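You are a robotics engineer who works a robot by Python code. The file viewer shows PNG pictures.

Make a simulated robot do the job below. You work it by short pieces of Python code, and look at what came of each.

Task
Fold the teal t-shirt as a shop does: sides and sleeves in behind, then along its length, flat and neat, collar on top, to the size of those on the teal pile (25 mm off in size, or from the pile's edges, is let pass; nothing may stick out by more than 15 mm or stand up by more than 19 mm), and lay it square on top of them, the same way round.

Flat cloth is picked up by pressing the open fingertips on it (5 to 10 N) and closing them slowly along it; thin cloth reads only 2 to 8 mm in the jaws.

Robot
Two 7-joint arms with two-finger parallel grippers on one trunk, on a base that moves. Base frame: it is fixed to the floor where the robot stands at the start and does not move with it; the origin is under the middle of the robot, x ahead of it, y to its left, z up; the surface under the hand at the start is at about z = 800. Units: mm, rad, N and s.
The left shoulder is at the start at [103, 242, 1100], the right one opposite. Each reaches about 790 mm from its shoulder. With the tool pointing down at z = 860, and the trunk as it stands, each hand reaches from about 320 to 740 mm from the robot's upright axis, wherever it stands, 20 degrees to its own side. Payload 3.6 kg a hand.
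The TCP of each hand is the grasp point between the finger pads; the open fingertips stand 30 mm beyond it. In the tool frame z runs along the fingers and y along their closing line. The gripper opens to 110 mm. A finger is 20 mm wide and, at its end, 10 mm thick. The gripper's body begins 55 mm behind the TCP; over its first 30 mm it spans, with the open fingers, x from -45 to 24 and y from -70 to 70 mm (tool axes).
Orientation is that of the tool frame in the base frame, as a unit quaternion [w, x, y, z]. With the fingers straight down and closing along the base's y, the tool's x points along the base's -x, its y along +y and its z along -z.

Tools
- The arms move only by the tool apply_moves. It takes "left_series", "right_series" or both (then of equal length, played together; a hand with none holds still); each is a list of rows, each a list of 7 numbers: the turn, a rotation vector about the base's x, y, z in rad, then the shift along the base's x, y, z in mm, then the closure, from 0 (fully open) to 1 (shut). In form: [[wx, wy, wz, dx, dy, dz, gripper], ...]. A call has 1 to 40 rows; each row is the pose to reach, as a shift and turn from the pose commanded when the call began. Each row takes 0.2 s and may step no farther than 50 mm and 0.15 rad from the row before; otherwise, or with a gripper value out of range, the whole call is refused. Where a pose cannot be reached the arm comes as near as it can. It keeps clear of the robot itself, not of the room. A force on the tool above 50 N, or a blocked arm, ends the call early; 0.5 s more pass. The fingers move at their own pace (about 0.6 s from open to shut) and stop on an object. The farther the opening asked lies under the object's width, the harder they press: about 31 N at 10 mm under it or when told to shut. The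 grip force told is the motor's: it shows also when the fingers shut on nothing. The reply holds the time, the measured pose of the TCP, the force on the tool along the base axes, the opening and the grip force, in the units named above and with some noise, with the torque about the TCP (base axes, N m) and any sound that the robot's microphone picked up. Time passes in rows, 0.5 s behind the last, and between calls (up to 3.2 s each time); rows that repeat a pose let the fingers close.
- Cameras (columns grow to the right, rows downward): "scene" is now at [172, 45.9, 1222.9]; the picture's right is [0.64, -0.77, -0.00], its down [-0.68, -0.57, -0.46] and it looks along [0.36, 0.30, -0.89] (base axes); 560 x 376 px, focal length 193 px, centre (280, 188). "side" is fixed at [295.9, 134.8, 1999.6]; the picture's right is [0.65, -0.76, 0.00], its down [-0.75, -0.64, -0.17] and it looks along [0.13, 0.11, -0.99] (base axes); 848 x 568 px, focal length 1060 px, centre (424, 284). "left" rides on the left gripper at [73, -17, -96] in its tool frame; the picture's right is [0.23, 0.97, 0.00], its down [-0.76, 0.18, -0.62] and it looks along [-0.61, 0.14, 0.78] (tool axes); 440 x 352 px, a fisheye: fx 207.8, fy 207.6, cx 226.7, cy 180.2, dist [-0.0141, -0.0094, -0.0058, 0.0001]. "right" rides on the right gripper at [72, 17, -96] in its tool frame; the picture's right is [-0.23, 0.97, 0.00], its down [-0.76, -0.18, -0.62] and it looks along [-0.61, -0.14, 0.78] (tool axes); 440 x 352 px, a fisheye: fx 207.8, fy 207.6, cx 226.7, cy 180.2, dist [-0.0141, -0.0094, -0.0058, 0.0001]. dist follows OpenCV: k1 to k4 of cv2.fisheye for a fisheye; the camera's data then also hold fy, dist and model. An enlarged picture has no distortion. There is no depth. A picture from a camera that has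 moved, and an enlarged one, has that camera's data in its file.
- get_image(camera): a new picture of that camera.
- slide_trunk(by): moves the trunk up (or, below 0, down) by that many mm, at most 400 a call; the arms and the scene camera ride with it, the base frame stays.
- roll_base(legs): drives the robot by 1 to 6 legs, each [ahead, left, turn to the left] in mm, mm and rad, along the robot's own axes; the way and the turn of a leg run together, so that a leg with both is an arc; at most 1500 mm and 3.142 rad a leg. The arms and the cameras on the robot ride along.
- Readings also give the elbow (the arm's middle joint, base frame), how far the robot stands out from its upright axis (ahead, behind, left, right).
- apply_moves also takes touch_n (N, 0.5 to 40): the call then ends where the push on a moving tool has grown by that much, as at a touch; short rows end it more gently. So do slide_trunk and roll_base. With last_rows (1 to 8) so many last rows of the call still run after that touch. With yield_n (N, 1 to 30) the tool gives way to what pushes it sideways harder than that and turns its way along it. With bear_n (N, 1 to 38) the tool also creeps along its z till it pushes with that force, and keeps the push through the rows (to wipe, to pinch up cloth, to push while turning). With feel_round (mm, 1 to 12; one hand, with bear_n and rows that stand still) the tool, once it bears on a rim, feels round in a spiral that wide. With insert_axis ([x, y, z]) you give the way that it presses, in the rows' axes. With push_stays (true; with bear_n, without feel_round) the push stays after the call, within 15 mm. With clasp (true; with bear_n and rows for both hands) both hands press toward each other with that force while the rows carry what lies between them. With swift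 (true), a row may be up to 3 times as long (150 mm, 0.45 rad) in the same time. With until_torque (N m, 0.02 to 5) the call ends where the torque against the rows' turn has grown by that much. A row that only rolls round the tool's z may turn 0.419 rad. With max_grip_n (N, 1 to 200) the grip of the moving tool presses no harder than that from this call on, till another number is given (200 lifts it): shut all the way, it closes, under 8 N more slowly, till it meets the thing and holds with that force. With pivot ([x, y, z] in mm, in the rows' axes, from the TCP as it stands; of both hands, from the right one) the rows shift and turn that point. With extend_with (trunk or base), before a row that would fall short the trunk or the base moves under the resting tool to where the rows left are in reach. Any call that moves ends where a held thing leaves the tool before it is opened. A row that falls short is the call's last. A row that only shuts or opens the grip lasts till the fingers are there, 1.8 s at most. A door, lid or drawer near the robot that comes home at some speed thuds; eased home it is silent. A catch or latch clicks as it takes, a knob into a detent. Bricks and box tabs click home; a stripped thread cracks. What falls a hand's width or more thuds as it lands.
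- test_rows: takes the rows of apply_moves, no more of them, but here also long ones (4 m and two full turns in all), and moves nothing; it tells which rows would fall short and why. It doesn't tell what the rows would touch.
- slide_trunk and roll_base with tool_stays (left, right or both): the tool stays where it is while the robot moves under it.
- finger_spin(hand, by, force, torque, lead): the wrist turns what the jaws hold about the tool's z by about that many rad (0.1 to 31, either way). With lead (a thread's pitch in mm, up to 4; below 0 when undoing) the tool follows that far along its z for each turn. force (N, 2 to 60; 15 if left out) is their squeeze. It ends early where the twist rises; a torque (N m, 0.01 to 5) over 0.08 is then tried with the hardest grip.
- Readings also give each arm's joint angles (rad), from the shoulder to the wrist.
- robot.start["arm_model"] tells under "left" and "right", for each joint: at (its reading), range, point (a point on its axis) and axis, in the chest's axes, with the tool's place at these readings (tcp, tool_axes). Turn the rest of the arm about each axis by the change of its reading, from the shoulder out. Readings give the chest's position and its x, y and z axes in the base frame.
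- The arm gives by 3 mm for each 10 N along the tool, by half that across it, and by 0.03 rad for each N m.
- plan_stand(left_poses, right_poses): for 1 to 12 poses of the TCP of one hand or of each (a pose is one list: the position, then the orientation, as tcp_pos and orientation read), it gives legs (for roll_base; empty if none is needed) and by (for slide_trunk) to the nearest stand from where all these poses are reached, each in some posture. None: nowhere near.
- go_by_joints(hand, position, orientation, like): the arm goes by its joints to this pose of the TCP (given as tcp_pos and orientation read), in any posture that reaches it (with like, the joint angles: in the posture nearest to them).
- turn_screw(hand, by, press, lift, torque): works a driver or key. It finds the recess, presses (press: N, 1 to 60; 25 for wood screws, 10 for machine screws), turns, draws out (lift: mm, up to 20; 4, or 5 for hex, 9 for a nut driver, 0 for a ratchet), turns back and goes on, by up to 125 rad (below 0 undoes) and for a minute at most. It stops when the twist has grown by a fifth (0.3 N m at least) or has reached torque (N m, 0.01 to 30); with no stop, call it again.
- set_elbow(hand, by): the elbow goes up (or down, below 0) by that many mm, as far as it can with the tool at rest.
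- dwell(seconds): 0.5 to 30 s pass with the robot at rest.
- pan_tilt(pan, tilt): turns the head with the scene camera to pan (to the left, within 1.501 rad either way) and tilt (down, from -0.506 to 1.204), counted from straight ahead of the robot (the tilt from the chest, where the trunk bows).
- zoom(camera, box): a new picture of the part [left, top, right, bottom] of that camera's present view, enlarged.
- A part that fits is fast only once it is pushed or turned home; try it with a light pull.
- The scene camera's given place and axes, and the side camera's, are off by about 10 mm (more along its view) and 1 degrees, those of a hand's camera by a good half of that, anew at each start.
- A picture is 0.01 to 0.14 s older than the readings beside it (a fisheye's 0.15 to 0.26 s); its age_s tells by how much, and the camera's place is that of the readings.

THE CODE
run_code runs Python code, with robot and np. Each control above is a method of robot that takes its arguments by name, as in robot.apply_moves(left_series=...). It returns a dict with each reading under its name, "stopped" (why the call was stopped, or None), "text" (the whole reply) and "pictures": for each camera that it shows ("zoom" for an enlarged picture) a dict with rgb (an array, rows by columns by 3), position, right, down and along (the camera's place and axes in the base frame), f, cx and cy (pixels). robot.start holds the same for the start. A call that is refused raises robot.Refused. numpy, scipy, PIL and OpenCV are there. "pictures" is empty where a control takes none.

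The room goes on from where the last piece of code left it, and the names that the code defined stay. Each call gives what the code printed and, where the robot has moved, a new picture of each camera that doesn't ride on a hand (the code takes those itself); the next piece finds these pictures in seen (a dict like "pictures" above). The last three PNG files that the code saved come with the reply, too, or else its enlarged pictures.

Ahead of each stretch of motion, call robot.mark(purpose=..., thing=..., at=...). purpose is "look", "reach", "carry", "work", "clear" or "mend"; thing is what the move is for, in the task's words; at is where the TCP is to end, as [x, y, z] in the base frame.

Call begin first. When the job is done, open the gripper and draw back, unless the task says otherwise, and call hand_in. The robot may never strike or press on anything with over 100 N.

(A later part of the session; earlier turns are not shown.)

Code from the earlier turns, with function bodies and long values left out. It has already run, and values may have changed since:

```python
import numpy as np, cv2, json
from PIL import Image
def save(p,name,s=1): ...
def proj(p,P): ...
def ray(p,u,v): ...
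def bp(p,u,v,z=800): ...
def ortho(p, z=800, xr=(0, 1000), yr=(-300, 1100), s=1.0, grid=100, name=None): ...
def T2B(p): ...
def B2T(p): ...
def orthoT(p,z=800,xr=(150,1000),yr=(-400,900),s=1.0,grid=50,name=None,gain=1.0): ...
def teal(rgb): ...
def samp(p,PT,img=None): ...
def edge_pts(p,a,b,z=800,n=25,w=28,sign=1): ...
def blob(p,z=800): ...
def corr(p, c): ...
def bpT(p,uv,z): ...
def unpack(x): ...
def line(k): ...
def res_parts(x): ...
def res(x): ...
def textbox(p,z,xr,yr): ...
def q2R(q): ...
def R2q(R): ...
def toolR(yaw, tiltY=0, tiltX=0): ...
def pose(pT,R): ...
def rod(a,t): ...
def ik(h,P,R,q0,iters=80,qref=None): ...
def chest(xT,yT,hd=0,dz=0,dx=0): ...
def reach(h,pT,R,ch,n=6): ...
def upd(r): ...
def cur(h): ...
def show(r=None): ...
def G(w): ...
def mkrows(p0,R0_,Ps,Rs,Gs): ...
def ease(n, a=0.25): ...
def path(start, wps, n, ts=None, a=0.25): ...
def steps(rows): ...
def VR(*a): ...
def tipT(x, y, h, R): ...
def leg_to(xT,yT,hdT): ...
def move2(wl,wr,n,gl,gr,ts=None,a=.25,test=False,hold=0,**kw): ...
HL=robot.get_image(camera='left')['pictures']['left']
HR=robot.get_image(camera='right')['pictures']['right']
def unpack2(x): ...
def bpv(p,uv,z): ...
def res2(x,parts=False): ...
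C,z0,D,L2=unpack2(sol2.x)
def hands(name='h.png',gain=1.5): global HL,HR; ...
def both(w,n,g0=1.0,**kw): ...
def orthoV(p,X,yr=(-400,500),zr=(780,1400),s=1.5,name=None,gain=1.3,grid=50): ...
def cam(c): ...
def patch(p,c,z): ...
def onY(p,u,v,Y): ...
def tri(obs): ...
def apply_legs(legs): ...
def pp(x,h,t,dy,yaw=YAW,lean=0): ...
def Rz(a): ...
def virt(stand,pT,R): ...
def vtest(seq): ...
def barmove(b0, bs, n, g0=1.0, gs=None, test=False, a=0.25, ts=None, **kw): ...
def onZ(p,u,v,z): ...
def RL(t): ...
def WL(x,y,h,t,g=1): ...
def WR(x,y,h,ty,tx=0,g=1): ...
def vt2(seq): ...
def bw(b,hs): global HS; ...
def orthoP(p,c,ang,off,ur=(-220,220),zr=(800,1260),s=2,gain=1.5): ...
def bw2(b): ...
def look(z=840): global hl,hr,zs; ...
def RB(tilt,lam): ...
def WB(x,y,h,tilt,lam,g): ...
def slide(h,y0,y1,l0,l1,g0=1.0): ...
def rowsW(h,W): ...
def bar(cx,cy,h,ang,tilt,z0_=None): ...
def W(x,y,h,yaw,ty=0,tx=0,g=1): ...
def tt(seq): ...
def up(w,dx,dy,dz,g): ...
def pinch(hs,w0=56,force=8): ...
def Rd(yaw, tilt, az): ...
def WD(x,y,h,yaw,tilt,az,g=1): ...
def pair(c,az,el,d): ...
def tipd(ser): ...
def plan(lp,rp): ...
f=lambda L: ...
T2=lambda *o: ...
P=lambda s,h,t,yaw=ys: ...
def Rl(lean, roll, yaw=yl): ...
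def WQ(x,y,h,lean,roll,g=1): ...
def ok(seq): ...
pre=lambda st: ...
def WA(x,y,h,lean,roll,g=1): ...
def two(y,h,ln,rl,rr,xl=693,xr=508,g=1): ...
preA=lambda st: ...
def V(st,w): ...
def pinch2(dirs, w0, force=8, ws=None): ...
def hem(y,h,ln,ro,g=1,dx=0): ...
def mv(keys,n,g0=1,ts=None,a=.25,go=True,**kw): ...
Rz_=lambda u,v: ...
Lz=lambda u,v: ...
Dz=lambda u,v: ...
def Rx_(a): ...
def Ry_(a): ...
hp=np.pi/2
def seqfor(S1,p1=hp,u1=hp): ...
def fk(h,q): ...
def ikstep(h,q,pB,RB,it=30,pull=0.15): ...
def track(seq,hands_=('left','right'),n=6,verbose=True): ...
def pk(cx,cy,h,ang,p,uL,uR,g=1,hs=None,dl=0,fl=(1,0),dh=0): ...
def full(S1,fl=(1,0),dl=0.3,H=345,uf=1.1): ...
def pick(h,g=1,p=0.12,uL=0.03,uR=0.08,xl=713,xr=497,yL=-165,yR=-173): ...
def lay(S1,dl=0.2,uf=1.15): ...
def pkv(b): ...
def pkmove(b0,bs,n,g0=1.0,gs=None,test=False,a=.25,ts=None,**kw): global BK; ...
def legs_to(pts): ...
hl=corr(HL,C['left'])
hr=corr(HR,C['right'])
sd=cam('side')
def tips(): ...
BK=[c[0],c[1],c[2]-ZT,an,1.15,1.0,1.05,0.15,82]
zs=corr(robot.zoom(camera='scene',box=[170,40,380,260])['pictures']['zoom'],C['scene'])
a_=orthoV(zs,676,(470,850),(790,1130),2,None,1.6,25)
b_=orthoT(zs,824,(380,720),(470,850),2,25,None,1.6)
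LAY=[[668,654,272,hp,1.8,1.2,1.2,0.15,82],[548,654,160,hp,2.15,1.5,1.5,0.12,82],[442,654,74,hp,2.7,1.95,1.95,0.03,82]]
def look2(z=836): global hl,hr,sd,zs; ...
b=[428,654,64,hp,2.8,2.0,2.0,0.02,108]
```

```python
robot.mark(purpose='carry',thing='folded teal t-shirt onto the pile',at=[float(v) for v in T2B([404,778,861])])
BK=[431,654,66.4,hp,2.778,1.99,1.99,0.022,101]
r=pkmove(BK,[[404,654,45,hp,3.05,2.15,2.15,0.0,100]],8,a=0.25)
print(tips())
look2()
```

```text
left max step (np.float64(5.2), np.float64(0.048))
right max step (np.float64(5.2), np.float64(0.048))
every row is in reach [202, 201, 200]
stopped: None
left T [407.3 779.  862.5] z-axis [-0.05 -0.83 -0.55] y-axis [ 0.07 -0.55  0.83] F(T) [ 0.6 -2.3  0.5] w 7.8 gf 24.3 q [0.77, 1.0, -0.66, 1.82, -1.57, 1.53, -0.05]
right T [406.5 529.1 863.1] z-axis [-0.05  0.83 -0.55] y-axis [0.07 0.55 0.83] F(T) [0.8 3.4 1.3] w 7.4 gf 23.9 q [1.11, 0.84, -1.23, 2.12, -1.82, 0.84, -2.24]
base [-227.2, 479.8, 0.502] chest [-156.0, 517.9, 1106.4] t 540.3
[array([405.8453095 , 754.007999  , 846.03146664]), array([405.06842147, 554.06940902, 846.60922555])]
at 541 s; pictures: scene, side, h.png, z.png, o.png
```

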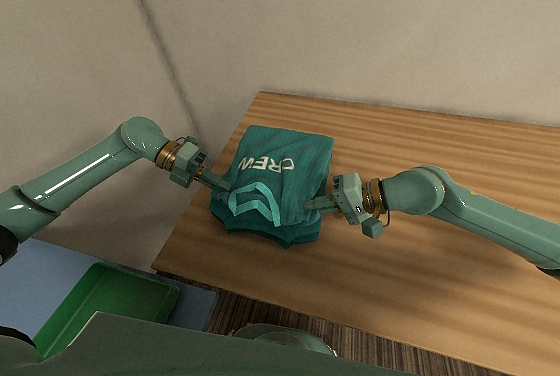

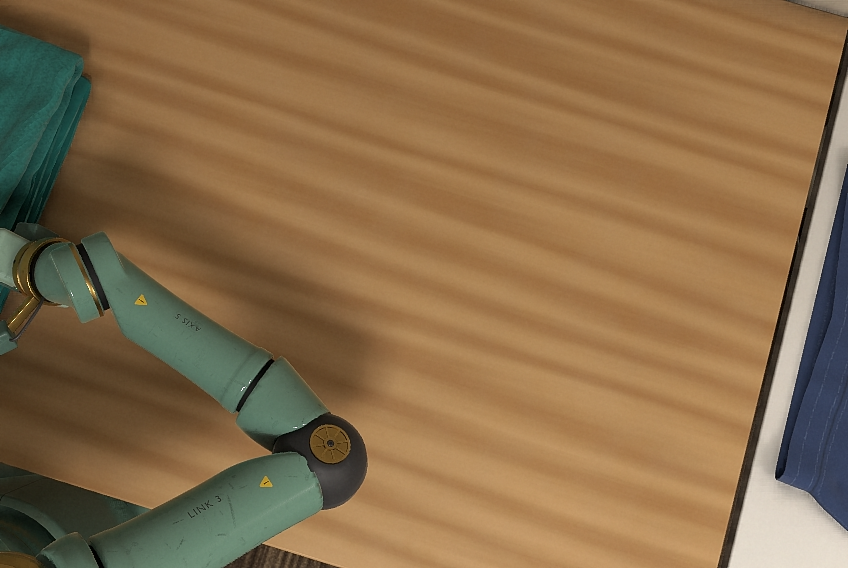

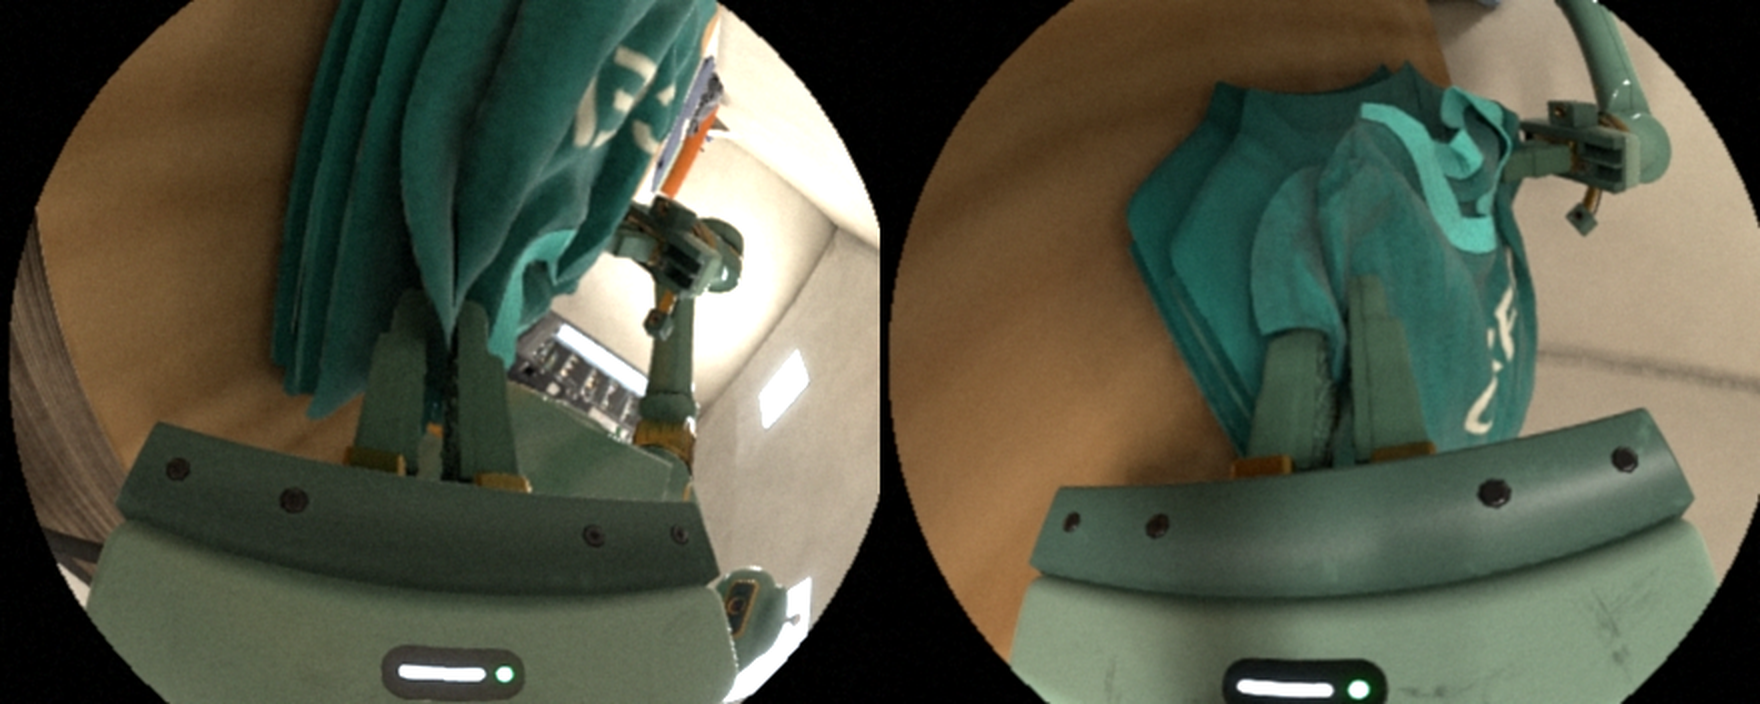

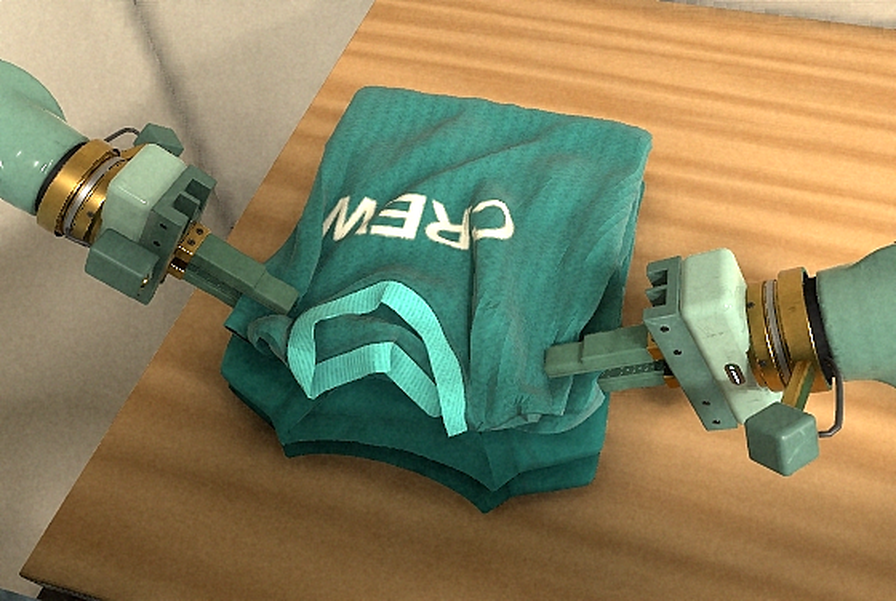

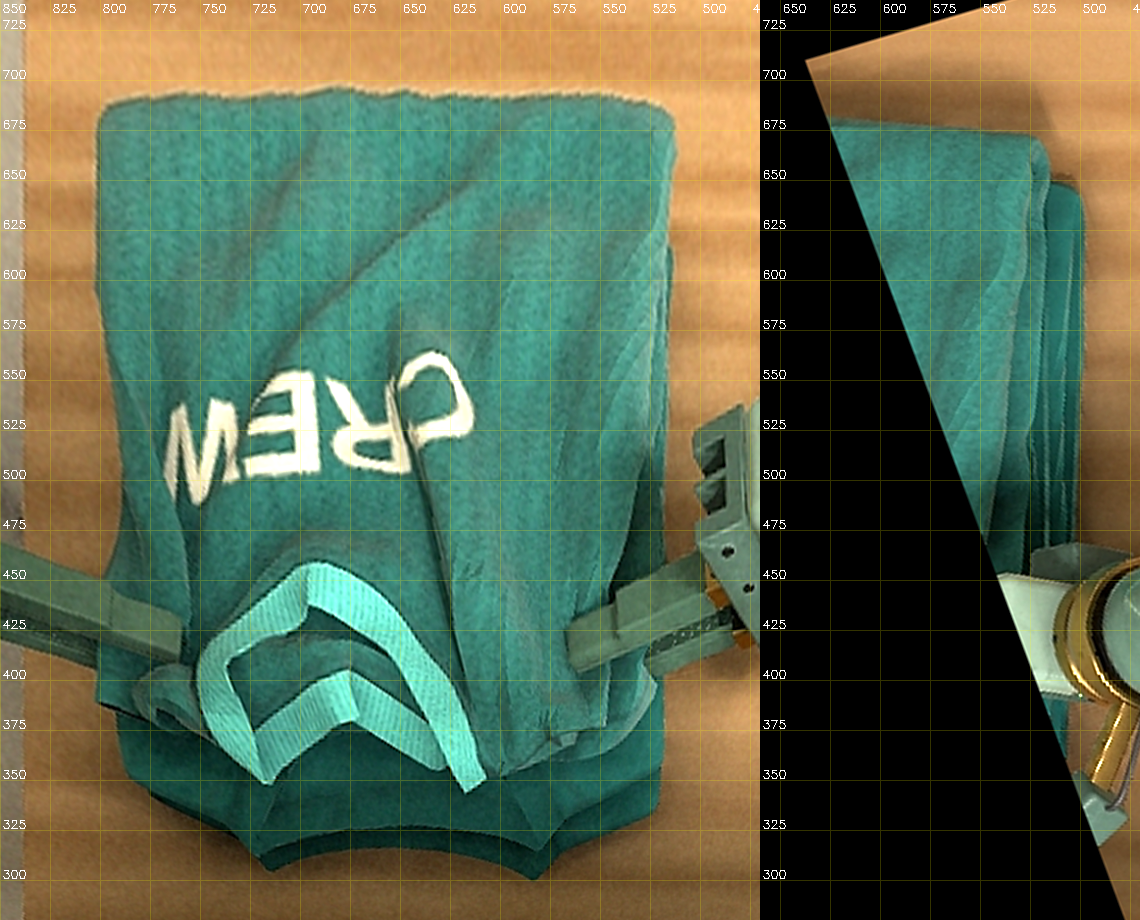

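```python
robot.mark(purpose='work',thing='teal t-shirt: smooth the shoulders outward',at=[float(v) for v in T2B([398,797,861])])
r=pkmove(BK,[[397,654,45,hp,3.1,2.13,2.13,0.0,100],[397,654,45,hp,3.1,2.1,2.1,0.0,118]],12,a=0.15,touch_n=5,max_grip_n=3)
print(tips())
look2(845)
```

```text
left max step (np.float64(4.1), np.float64(0.018))
right max step (np.float64(4.1), np.float64(0.018))
every row is in reach [200, 200, 205, 224]
stopped: stopped in row 11 (left hand): the force on the tool changed by as much as was asked; the commanded pose now lies on the row's line, as far along as the tool got
left T [396.4 785.2 861.6] z-axis [-0.02 -0.86 -0.51] y-axis [ 0.04 -0.51  0.86] F(T) [ 0.3 -5.4  0.7] w 7.8 gf 23.6 q [0.68, 1.04, -0.6, 1.85, -1.49, 1.47, -0.11]
right T [396.8 522.4 860.9] z-axis [-0.02  0.86 -0.51] y-axis [0.04 0.51 0.86] F(T) [0.  5.9 0.7] w 7.4 gf 23.9 q [1.06, 0.89, -1.22, 2.16, -1.83, 0.76, -2.26]
base [-227.2, 479.8, 0.502] chest [-156.2, 517.7, 1106.4] t 544.2
[array([395.81943673, 759.40541684, 846.35190966]), array([396.29417537, 548.20814445, 845.53036514])]
at 544 s; pictures: scene, side, h.png, z.png, o.png
```

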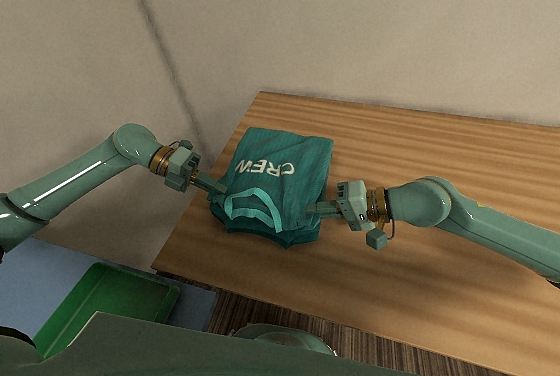

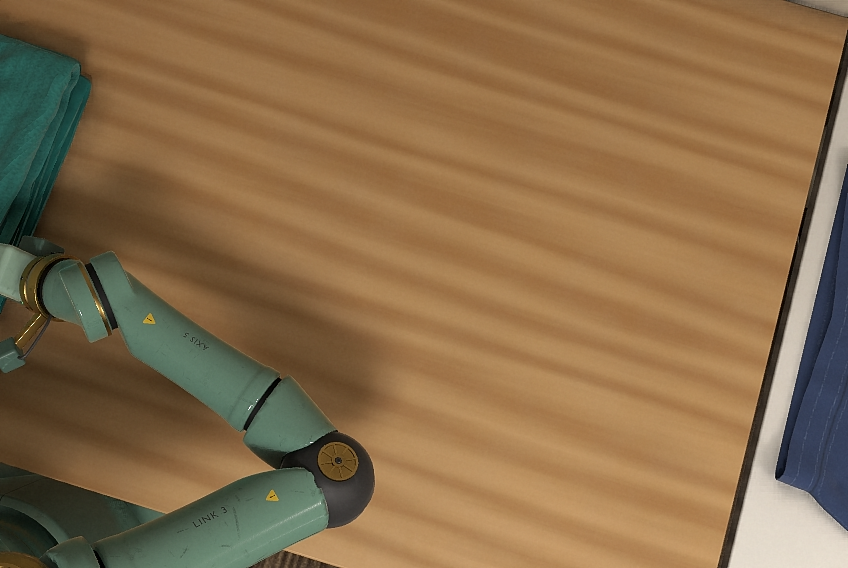

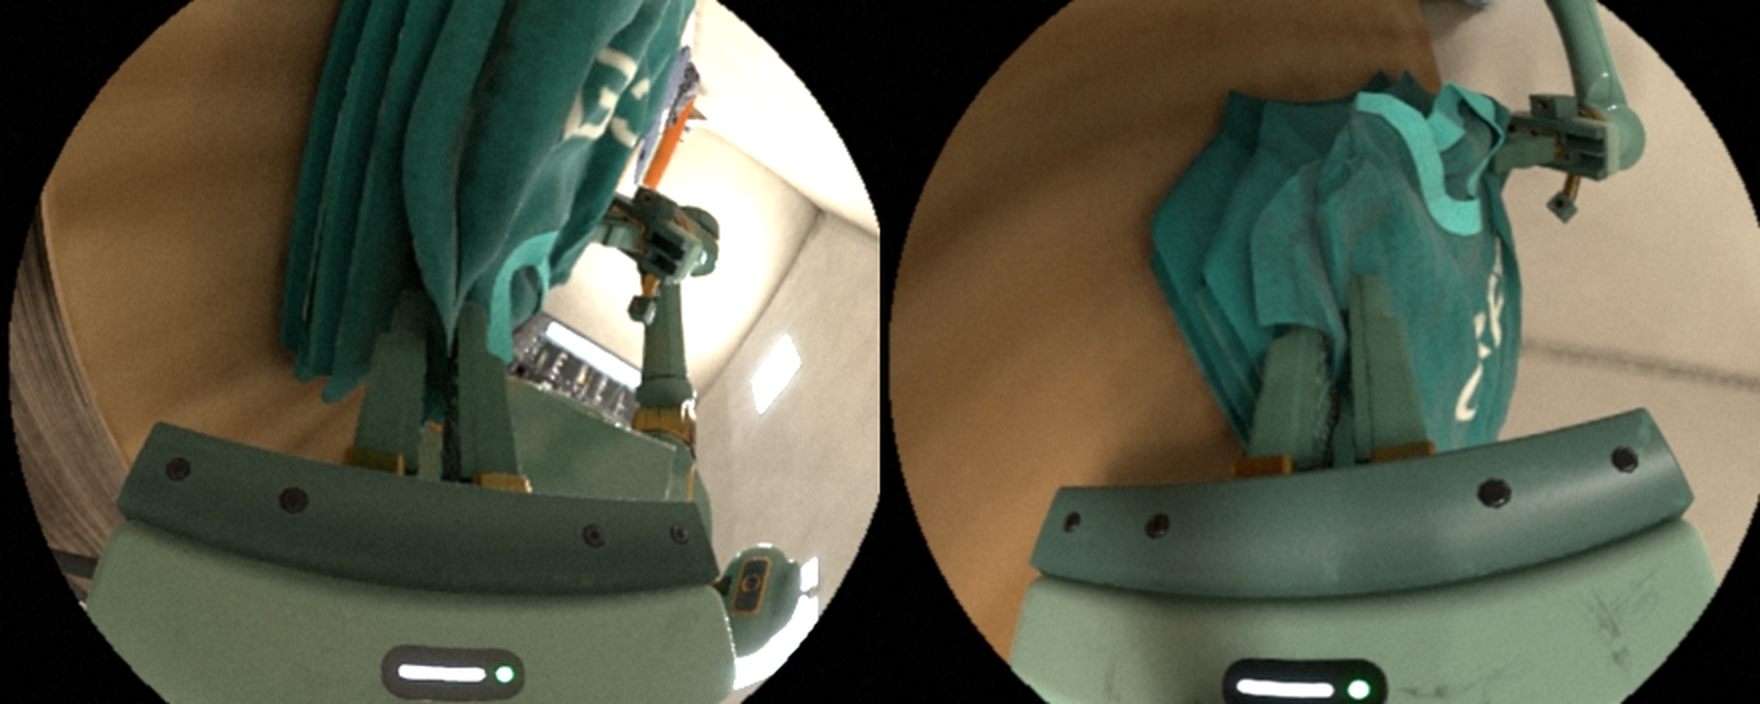

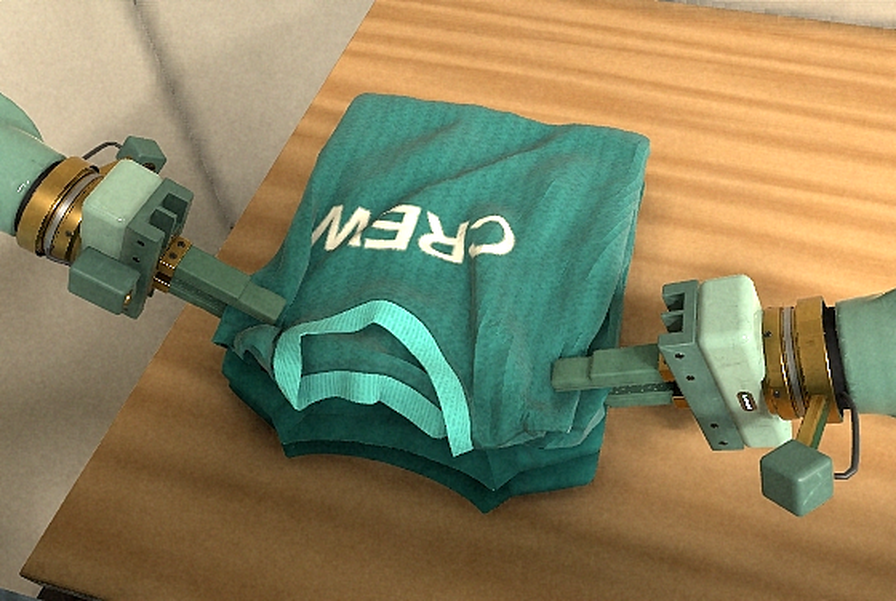

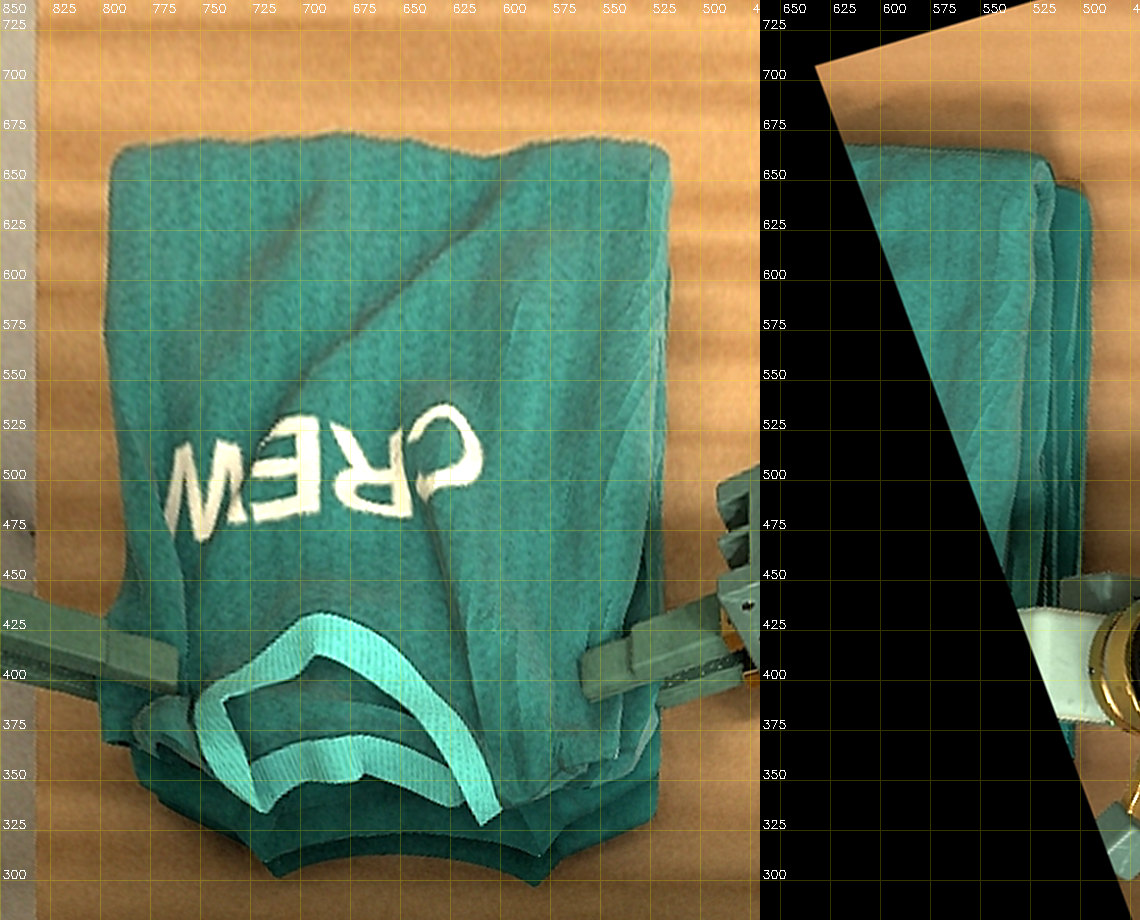

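```python
rows=[[0,0,0,0,0,0,G(16)]]*2+[[0,0,0,0,0,0,1.0]]*3
r=robot.apply_moves(left_series=rows,right_series=rows,max_grip_n=3); show(r)
print(tips())
look2(845)
```

```text
stopped: None
left T [396.1 785.6 861.7] z-axis [-0.02 -0.86 -0.51] y-axis [ 0.04 -0.51  0.86] F(T) [ 0.7 -0.5  0.4] w 10.1 gf 4.9 q [0.68, 1.04, -0.6, 1.85, -1.49, 1.47, -0.11]
right T [397.3 522.3 860.7] z-axis [-0.02  0.86 -0.51] y-axis [0.04 0.51 0.86] F(T) [-0.5  1.   0.5] w 6.6 gf 3.1 q [1.06, 0.89, -1.22, 2.16, -1.82, 0.76, -2.26]
base [-227.2, 479.8, 0.502] chest [-156.2, 517.8, 1106.4] t 551.0
[array([395.61154353, 759.74442138, 846.45384274]), array([396.73035077, 548.0811801 , 845.29740509])]
at 551 s; pictures: scene, side, h.png, z.png, o.png
```

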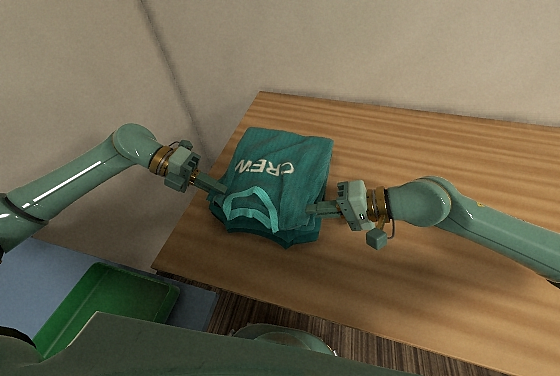

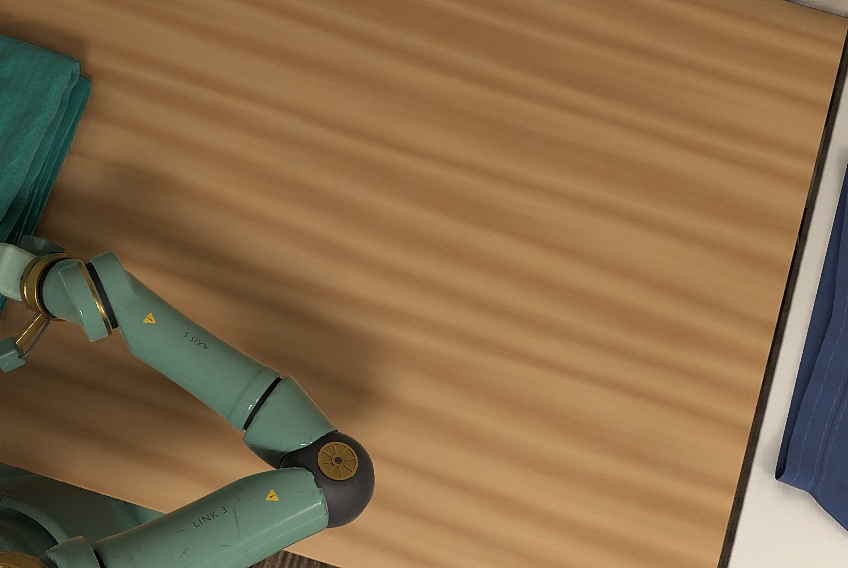

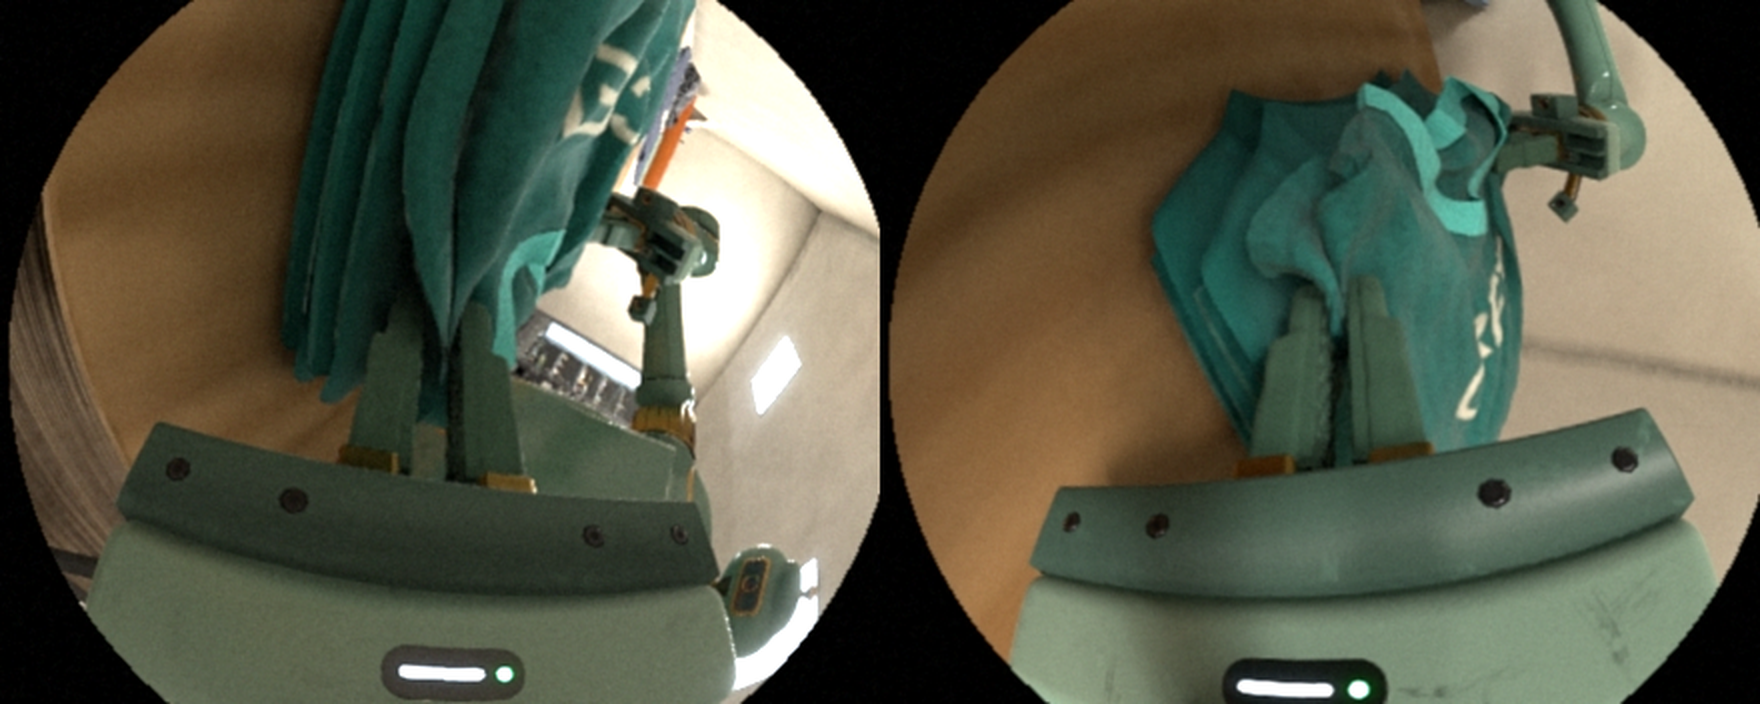

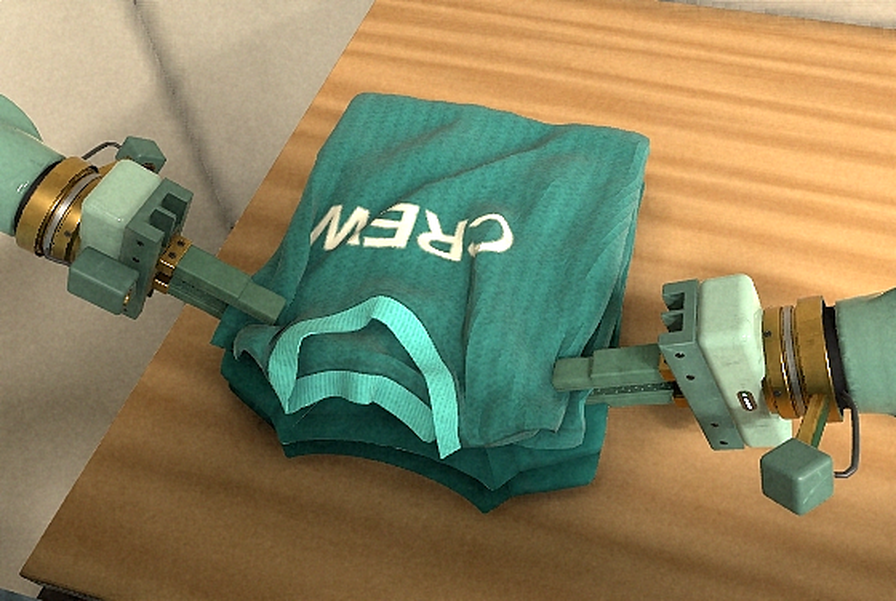

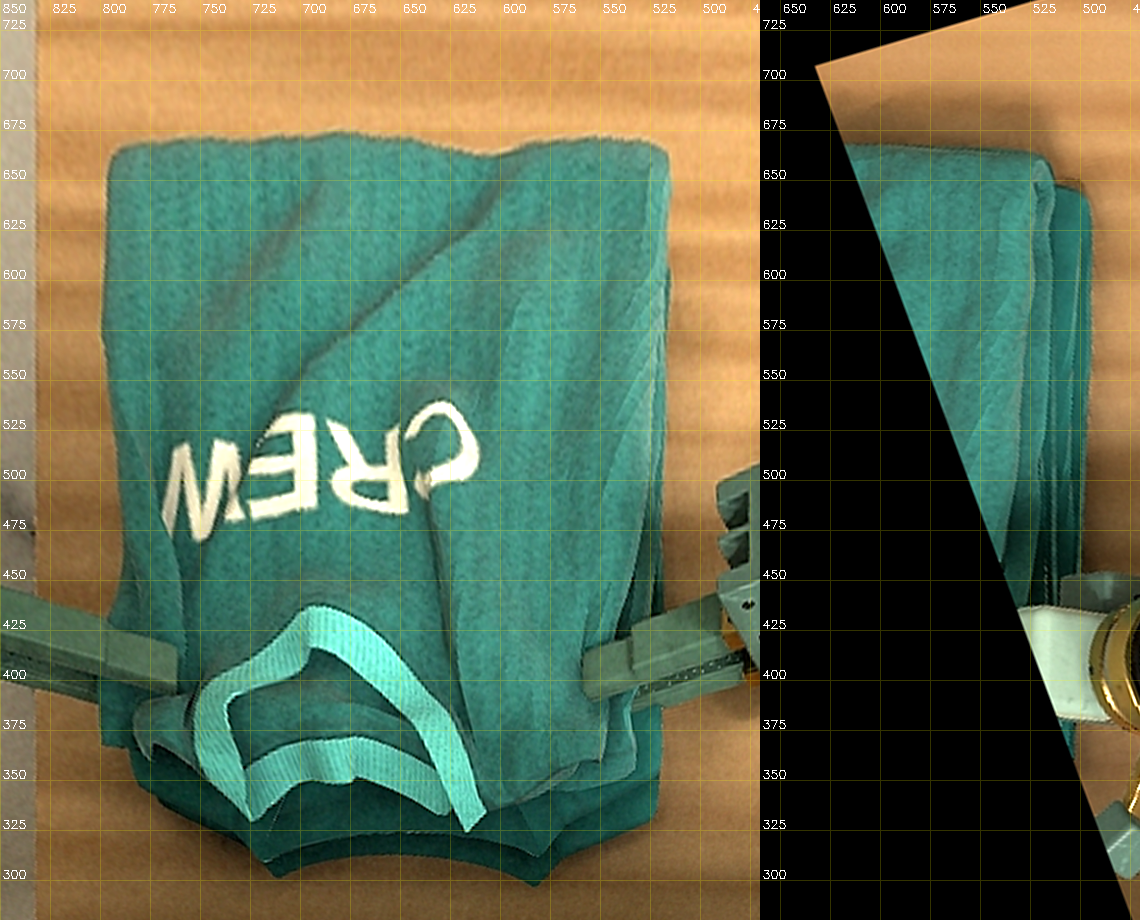

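```python
BK=[396.2,654,45,hp,3.1,2.11,2.11,0,105.8]
r=pkmove(BK,[[395,645,45,hp,3.1,2.1,2.1,0.0,117]],9,a=0.15,touch_n=5)
print(tips())
look2(845)
```

```text
left max step (np.float64(0.7), np.float64(0.007))
right max step (np.float64(2.5), np.float64(0.003))
every row is in reach [213, 221, 230]
stopped: None
left T [396.3 788.8 860.8] z-axis [-0.03 -0.86 -0.51] y-axis [ 0.04 -0.51  0.86] F(T) [ 0.5 -0.9  0.2] w 10.1 gf 4.7 q [0.69, 1.04, -0.61, 1.83, -1.49, 1.49, -0.13]
right T [395.7 500.2 861.9] z-axis [-0.02  0.86 -0.5 ] y-axis [0.03 0.5  0.86] F(T) [-0.5  1.   0.3] w 2.7 gf 4.4 q [1.03, 0.96, -1.19, 2.17, -1.71, 0.75, -2.37]
base [-227.2, 479.8, 0.502] chest [-156.2, 517.7, 1106.4] t 553.6
[array([395.53747031, 762.91837462, 845.59252952]), array([395.03095012, 526.07492669, 846.78678057])]
at 554 s; pictures: scene, side, h.png, z.png, o.png
```

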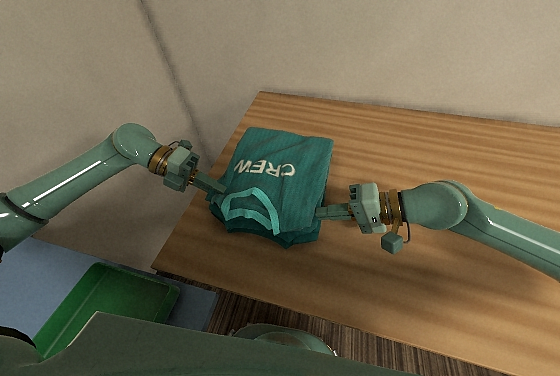

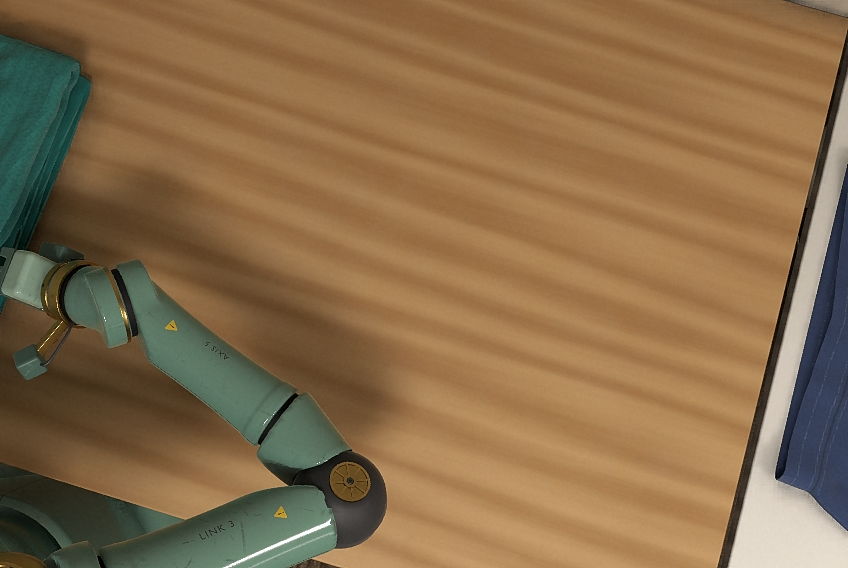

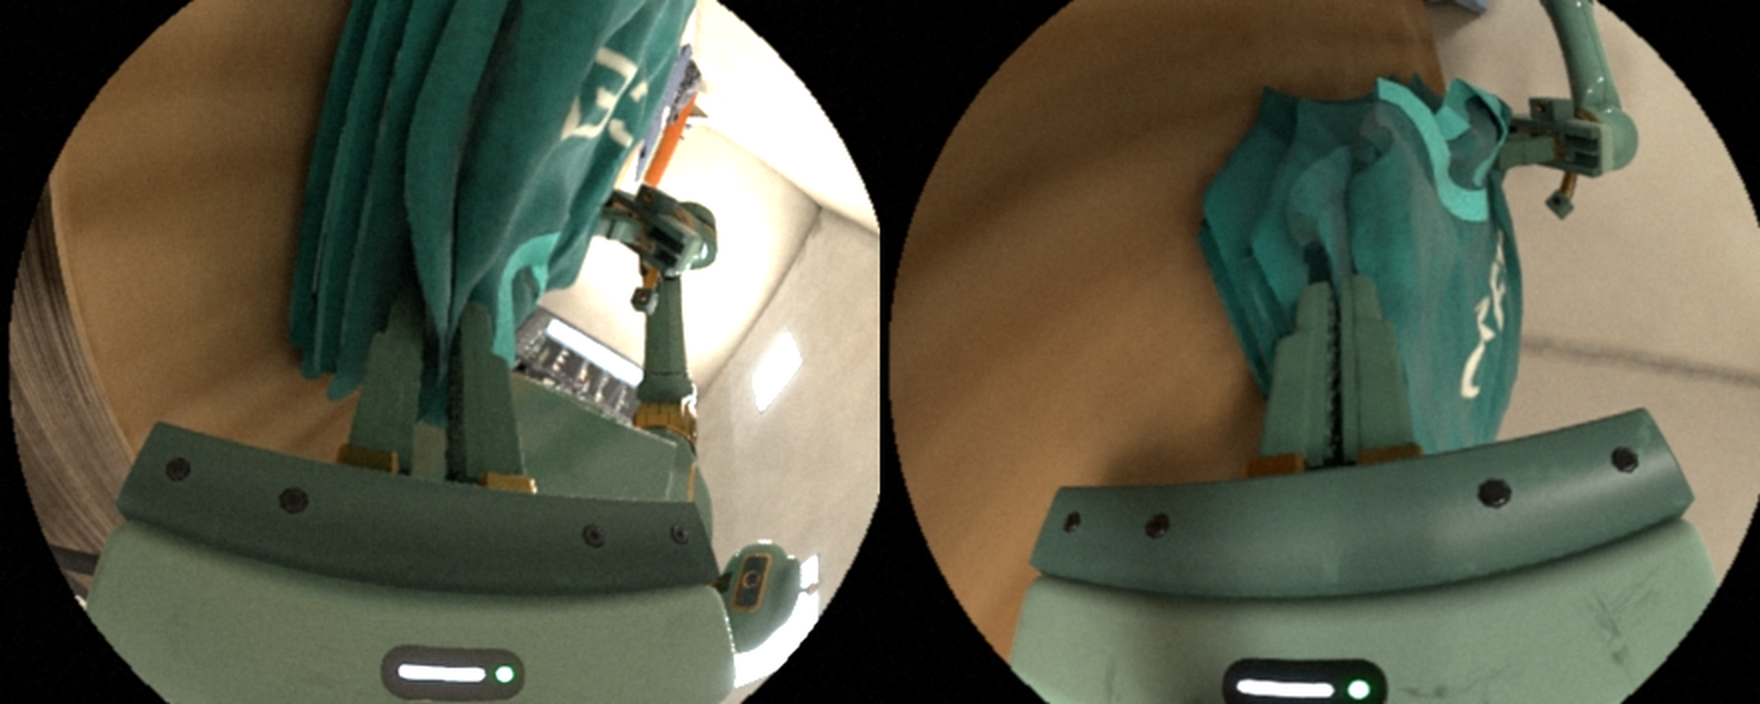

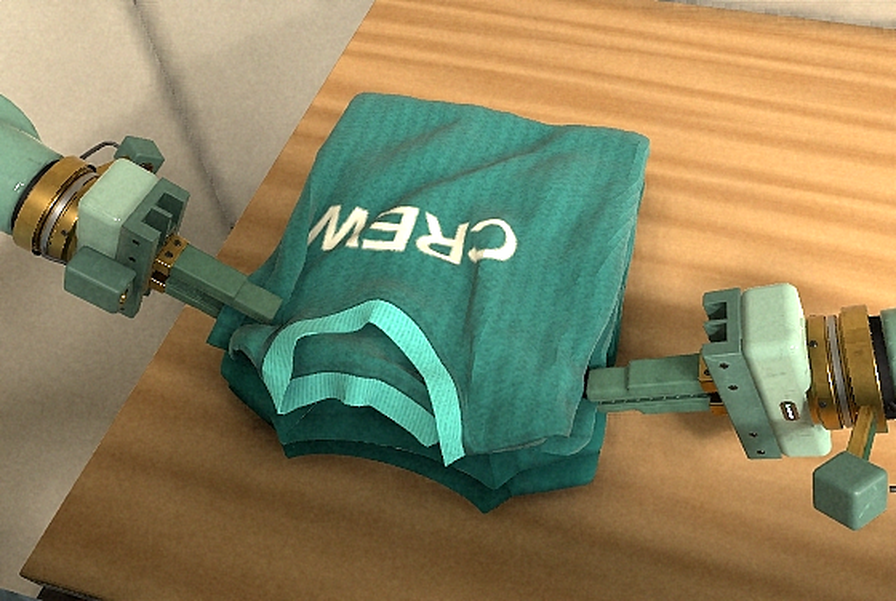

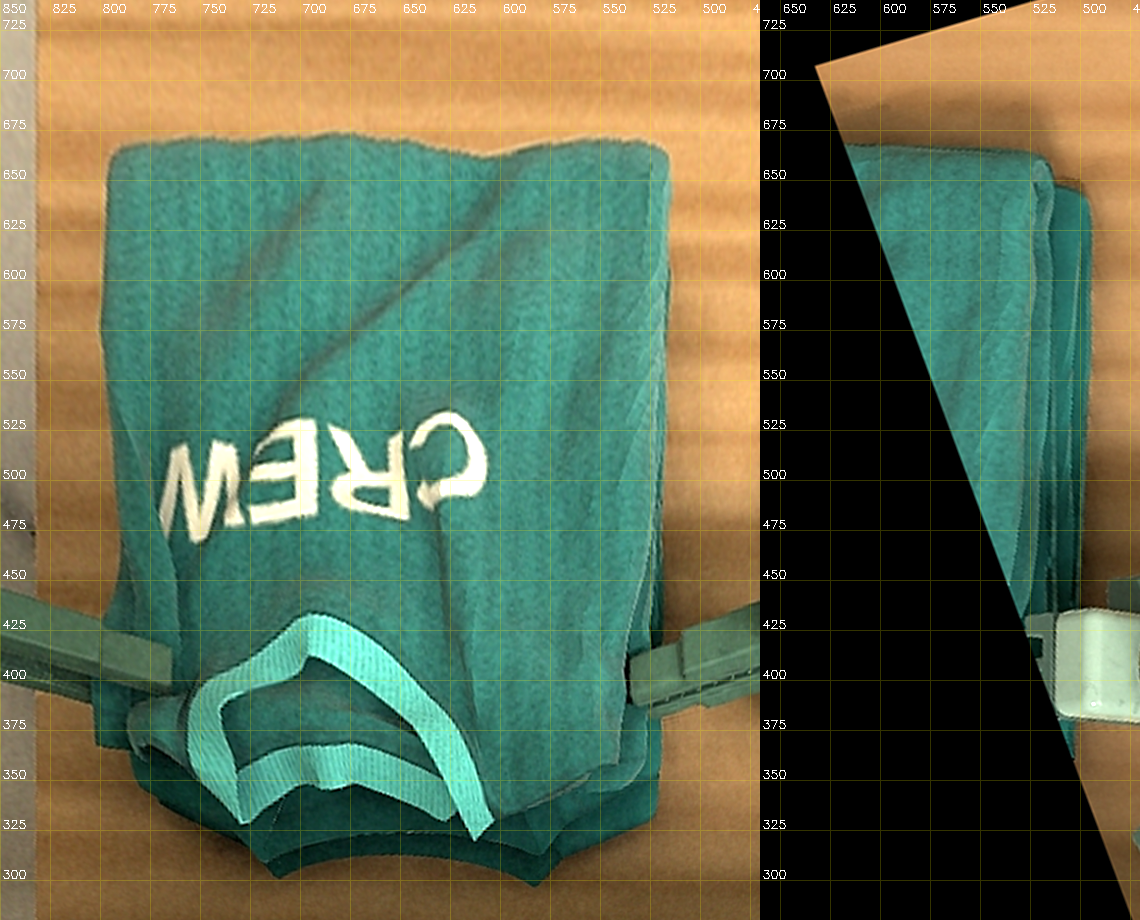

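```python
robot.mark(purpose='clear',thing='teal t-shirt on the pile',at=[float(v) for v in T2B([480,800,975])])
BK=[395,644.5,45,hp,3.1,2.1,2.1,0.0,118.4]
r=pkmove(BK,[[395,644.5,45.5,hp,3.1,2.1,2.1,0,118.6],[395,652,52,hp,3.1,2.1,2.1,0,150],[400,654,70,hp,3.1,2.15,2.15,0,180],[450,654,150,hp,3.14,2.8,2.8,0,140]],20,g0=1.0,gs=[G(20),G(22),G(22),G(10)],ts=np.array([0,.1,.35,.5,1]),a=0.12,max_grip_n=25)
hands()
hl=corr(HL,C['left']); hr=corr(HR,C['right'])
zs=corr(robot.zoom(camera='scene',box=[170,100,380,275])['pictures']['zoom'],C['scene']); save(np.clip(zs['rgb']*1.6,0,255),'z.png',1.6)
Image.fromarray(np.hstack([orthoT(p_,842,(280,720),(480,840),1.6,25,None,1.6) for p_ in(hl,hr,zs)])).save('o.png')
```

```text
left max step (np.float64(17.6), np.float64(0.099))
right max step (np.float64(17.6), np.float64(0.099))
every row is in reach [237, 245, 295, 360, 357, 337, 289]
stopped: None
left T [449.5 804.4 979. ] z-axis [ 0.   -0.34 -0.94] y-axis [ 0.   -0.94  0.34] F(T) [0.2 0.  0.1] w 10.5 gf 0.0 q [1.48, 0.92, -0.96, 1.86, -2.15, 2.12, 0.1]
right T [449.8 504.6 979.3] z-axis [-0.    0.33 -0.94] y-axis [0.01 0.94 0.33] F(T) [-0.3 -0.1 -0.1] w 10.5 gf 0.0 q [1.78, 0.63, -1.36, 1.98, -1.98, 1.7, -2.2]
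base [-227.2, 479.8, 0.502] chest [-156.1, 517.8, 1106.3] t 558.8
at 559 s; pictures: scene, side, h.png, z.png, o.png
```

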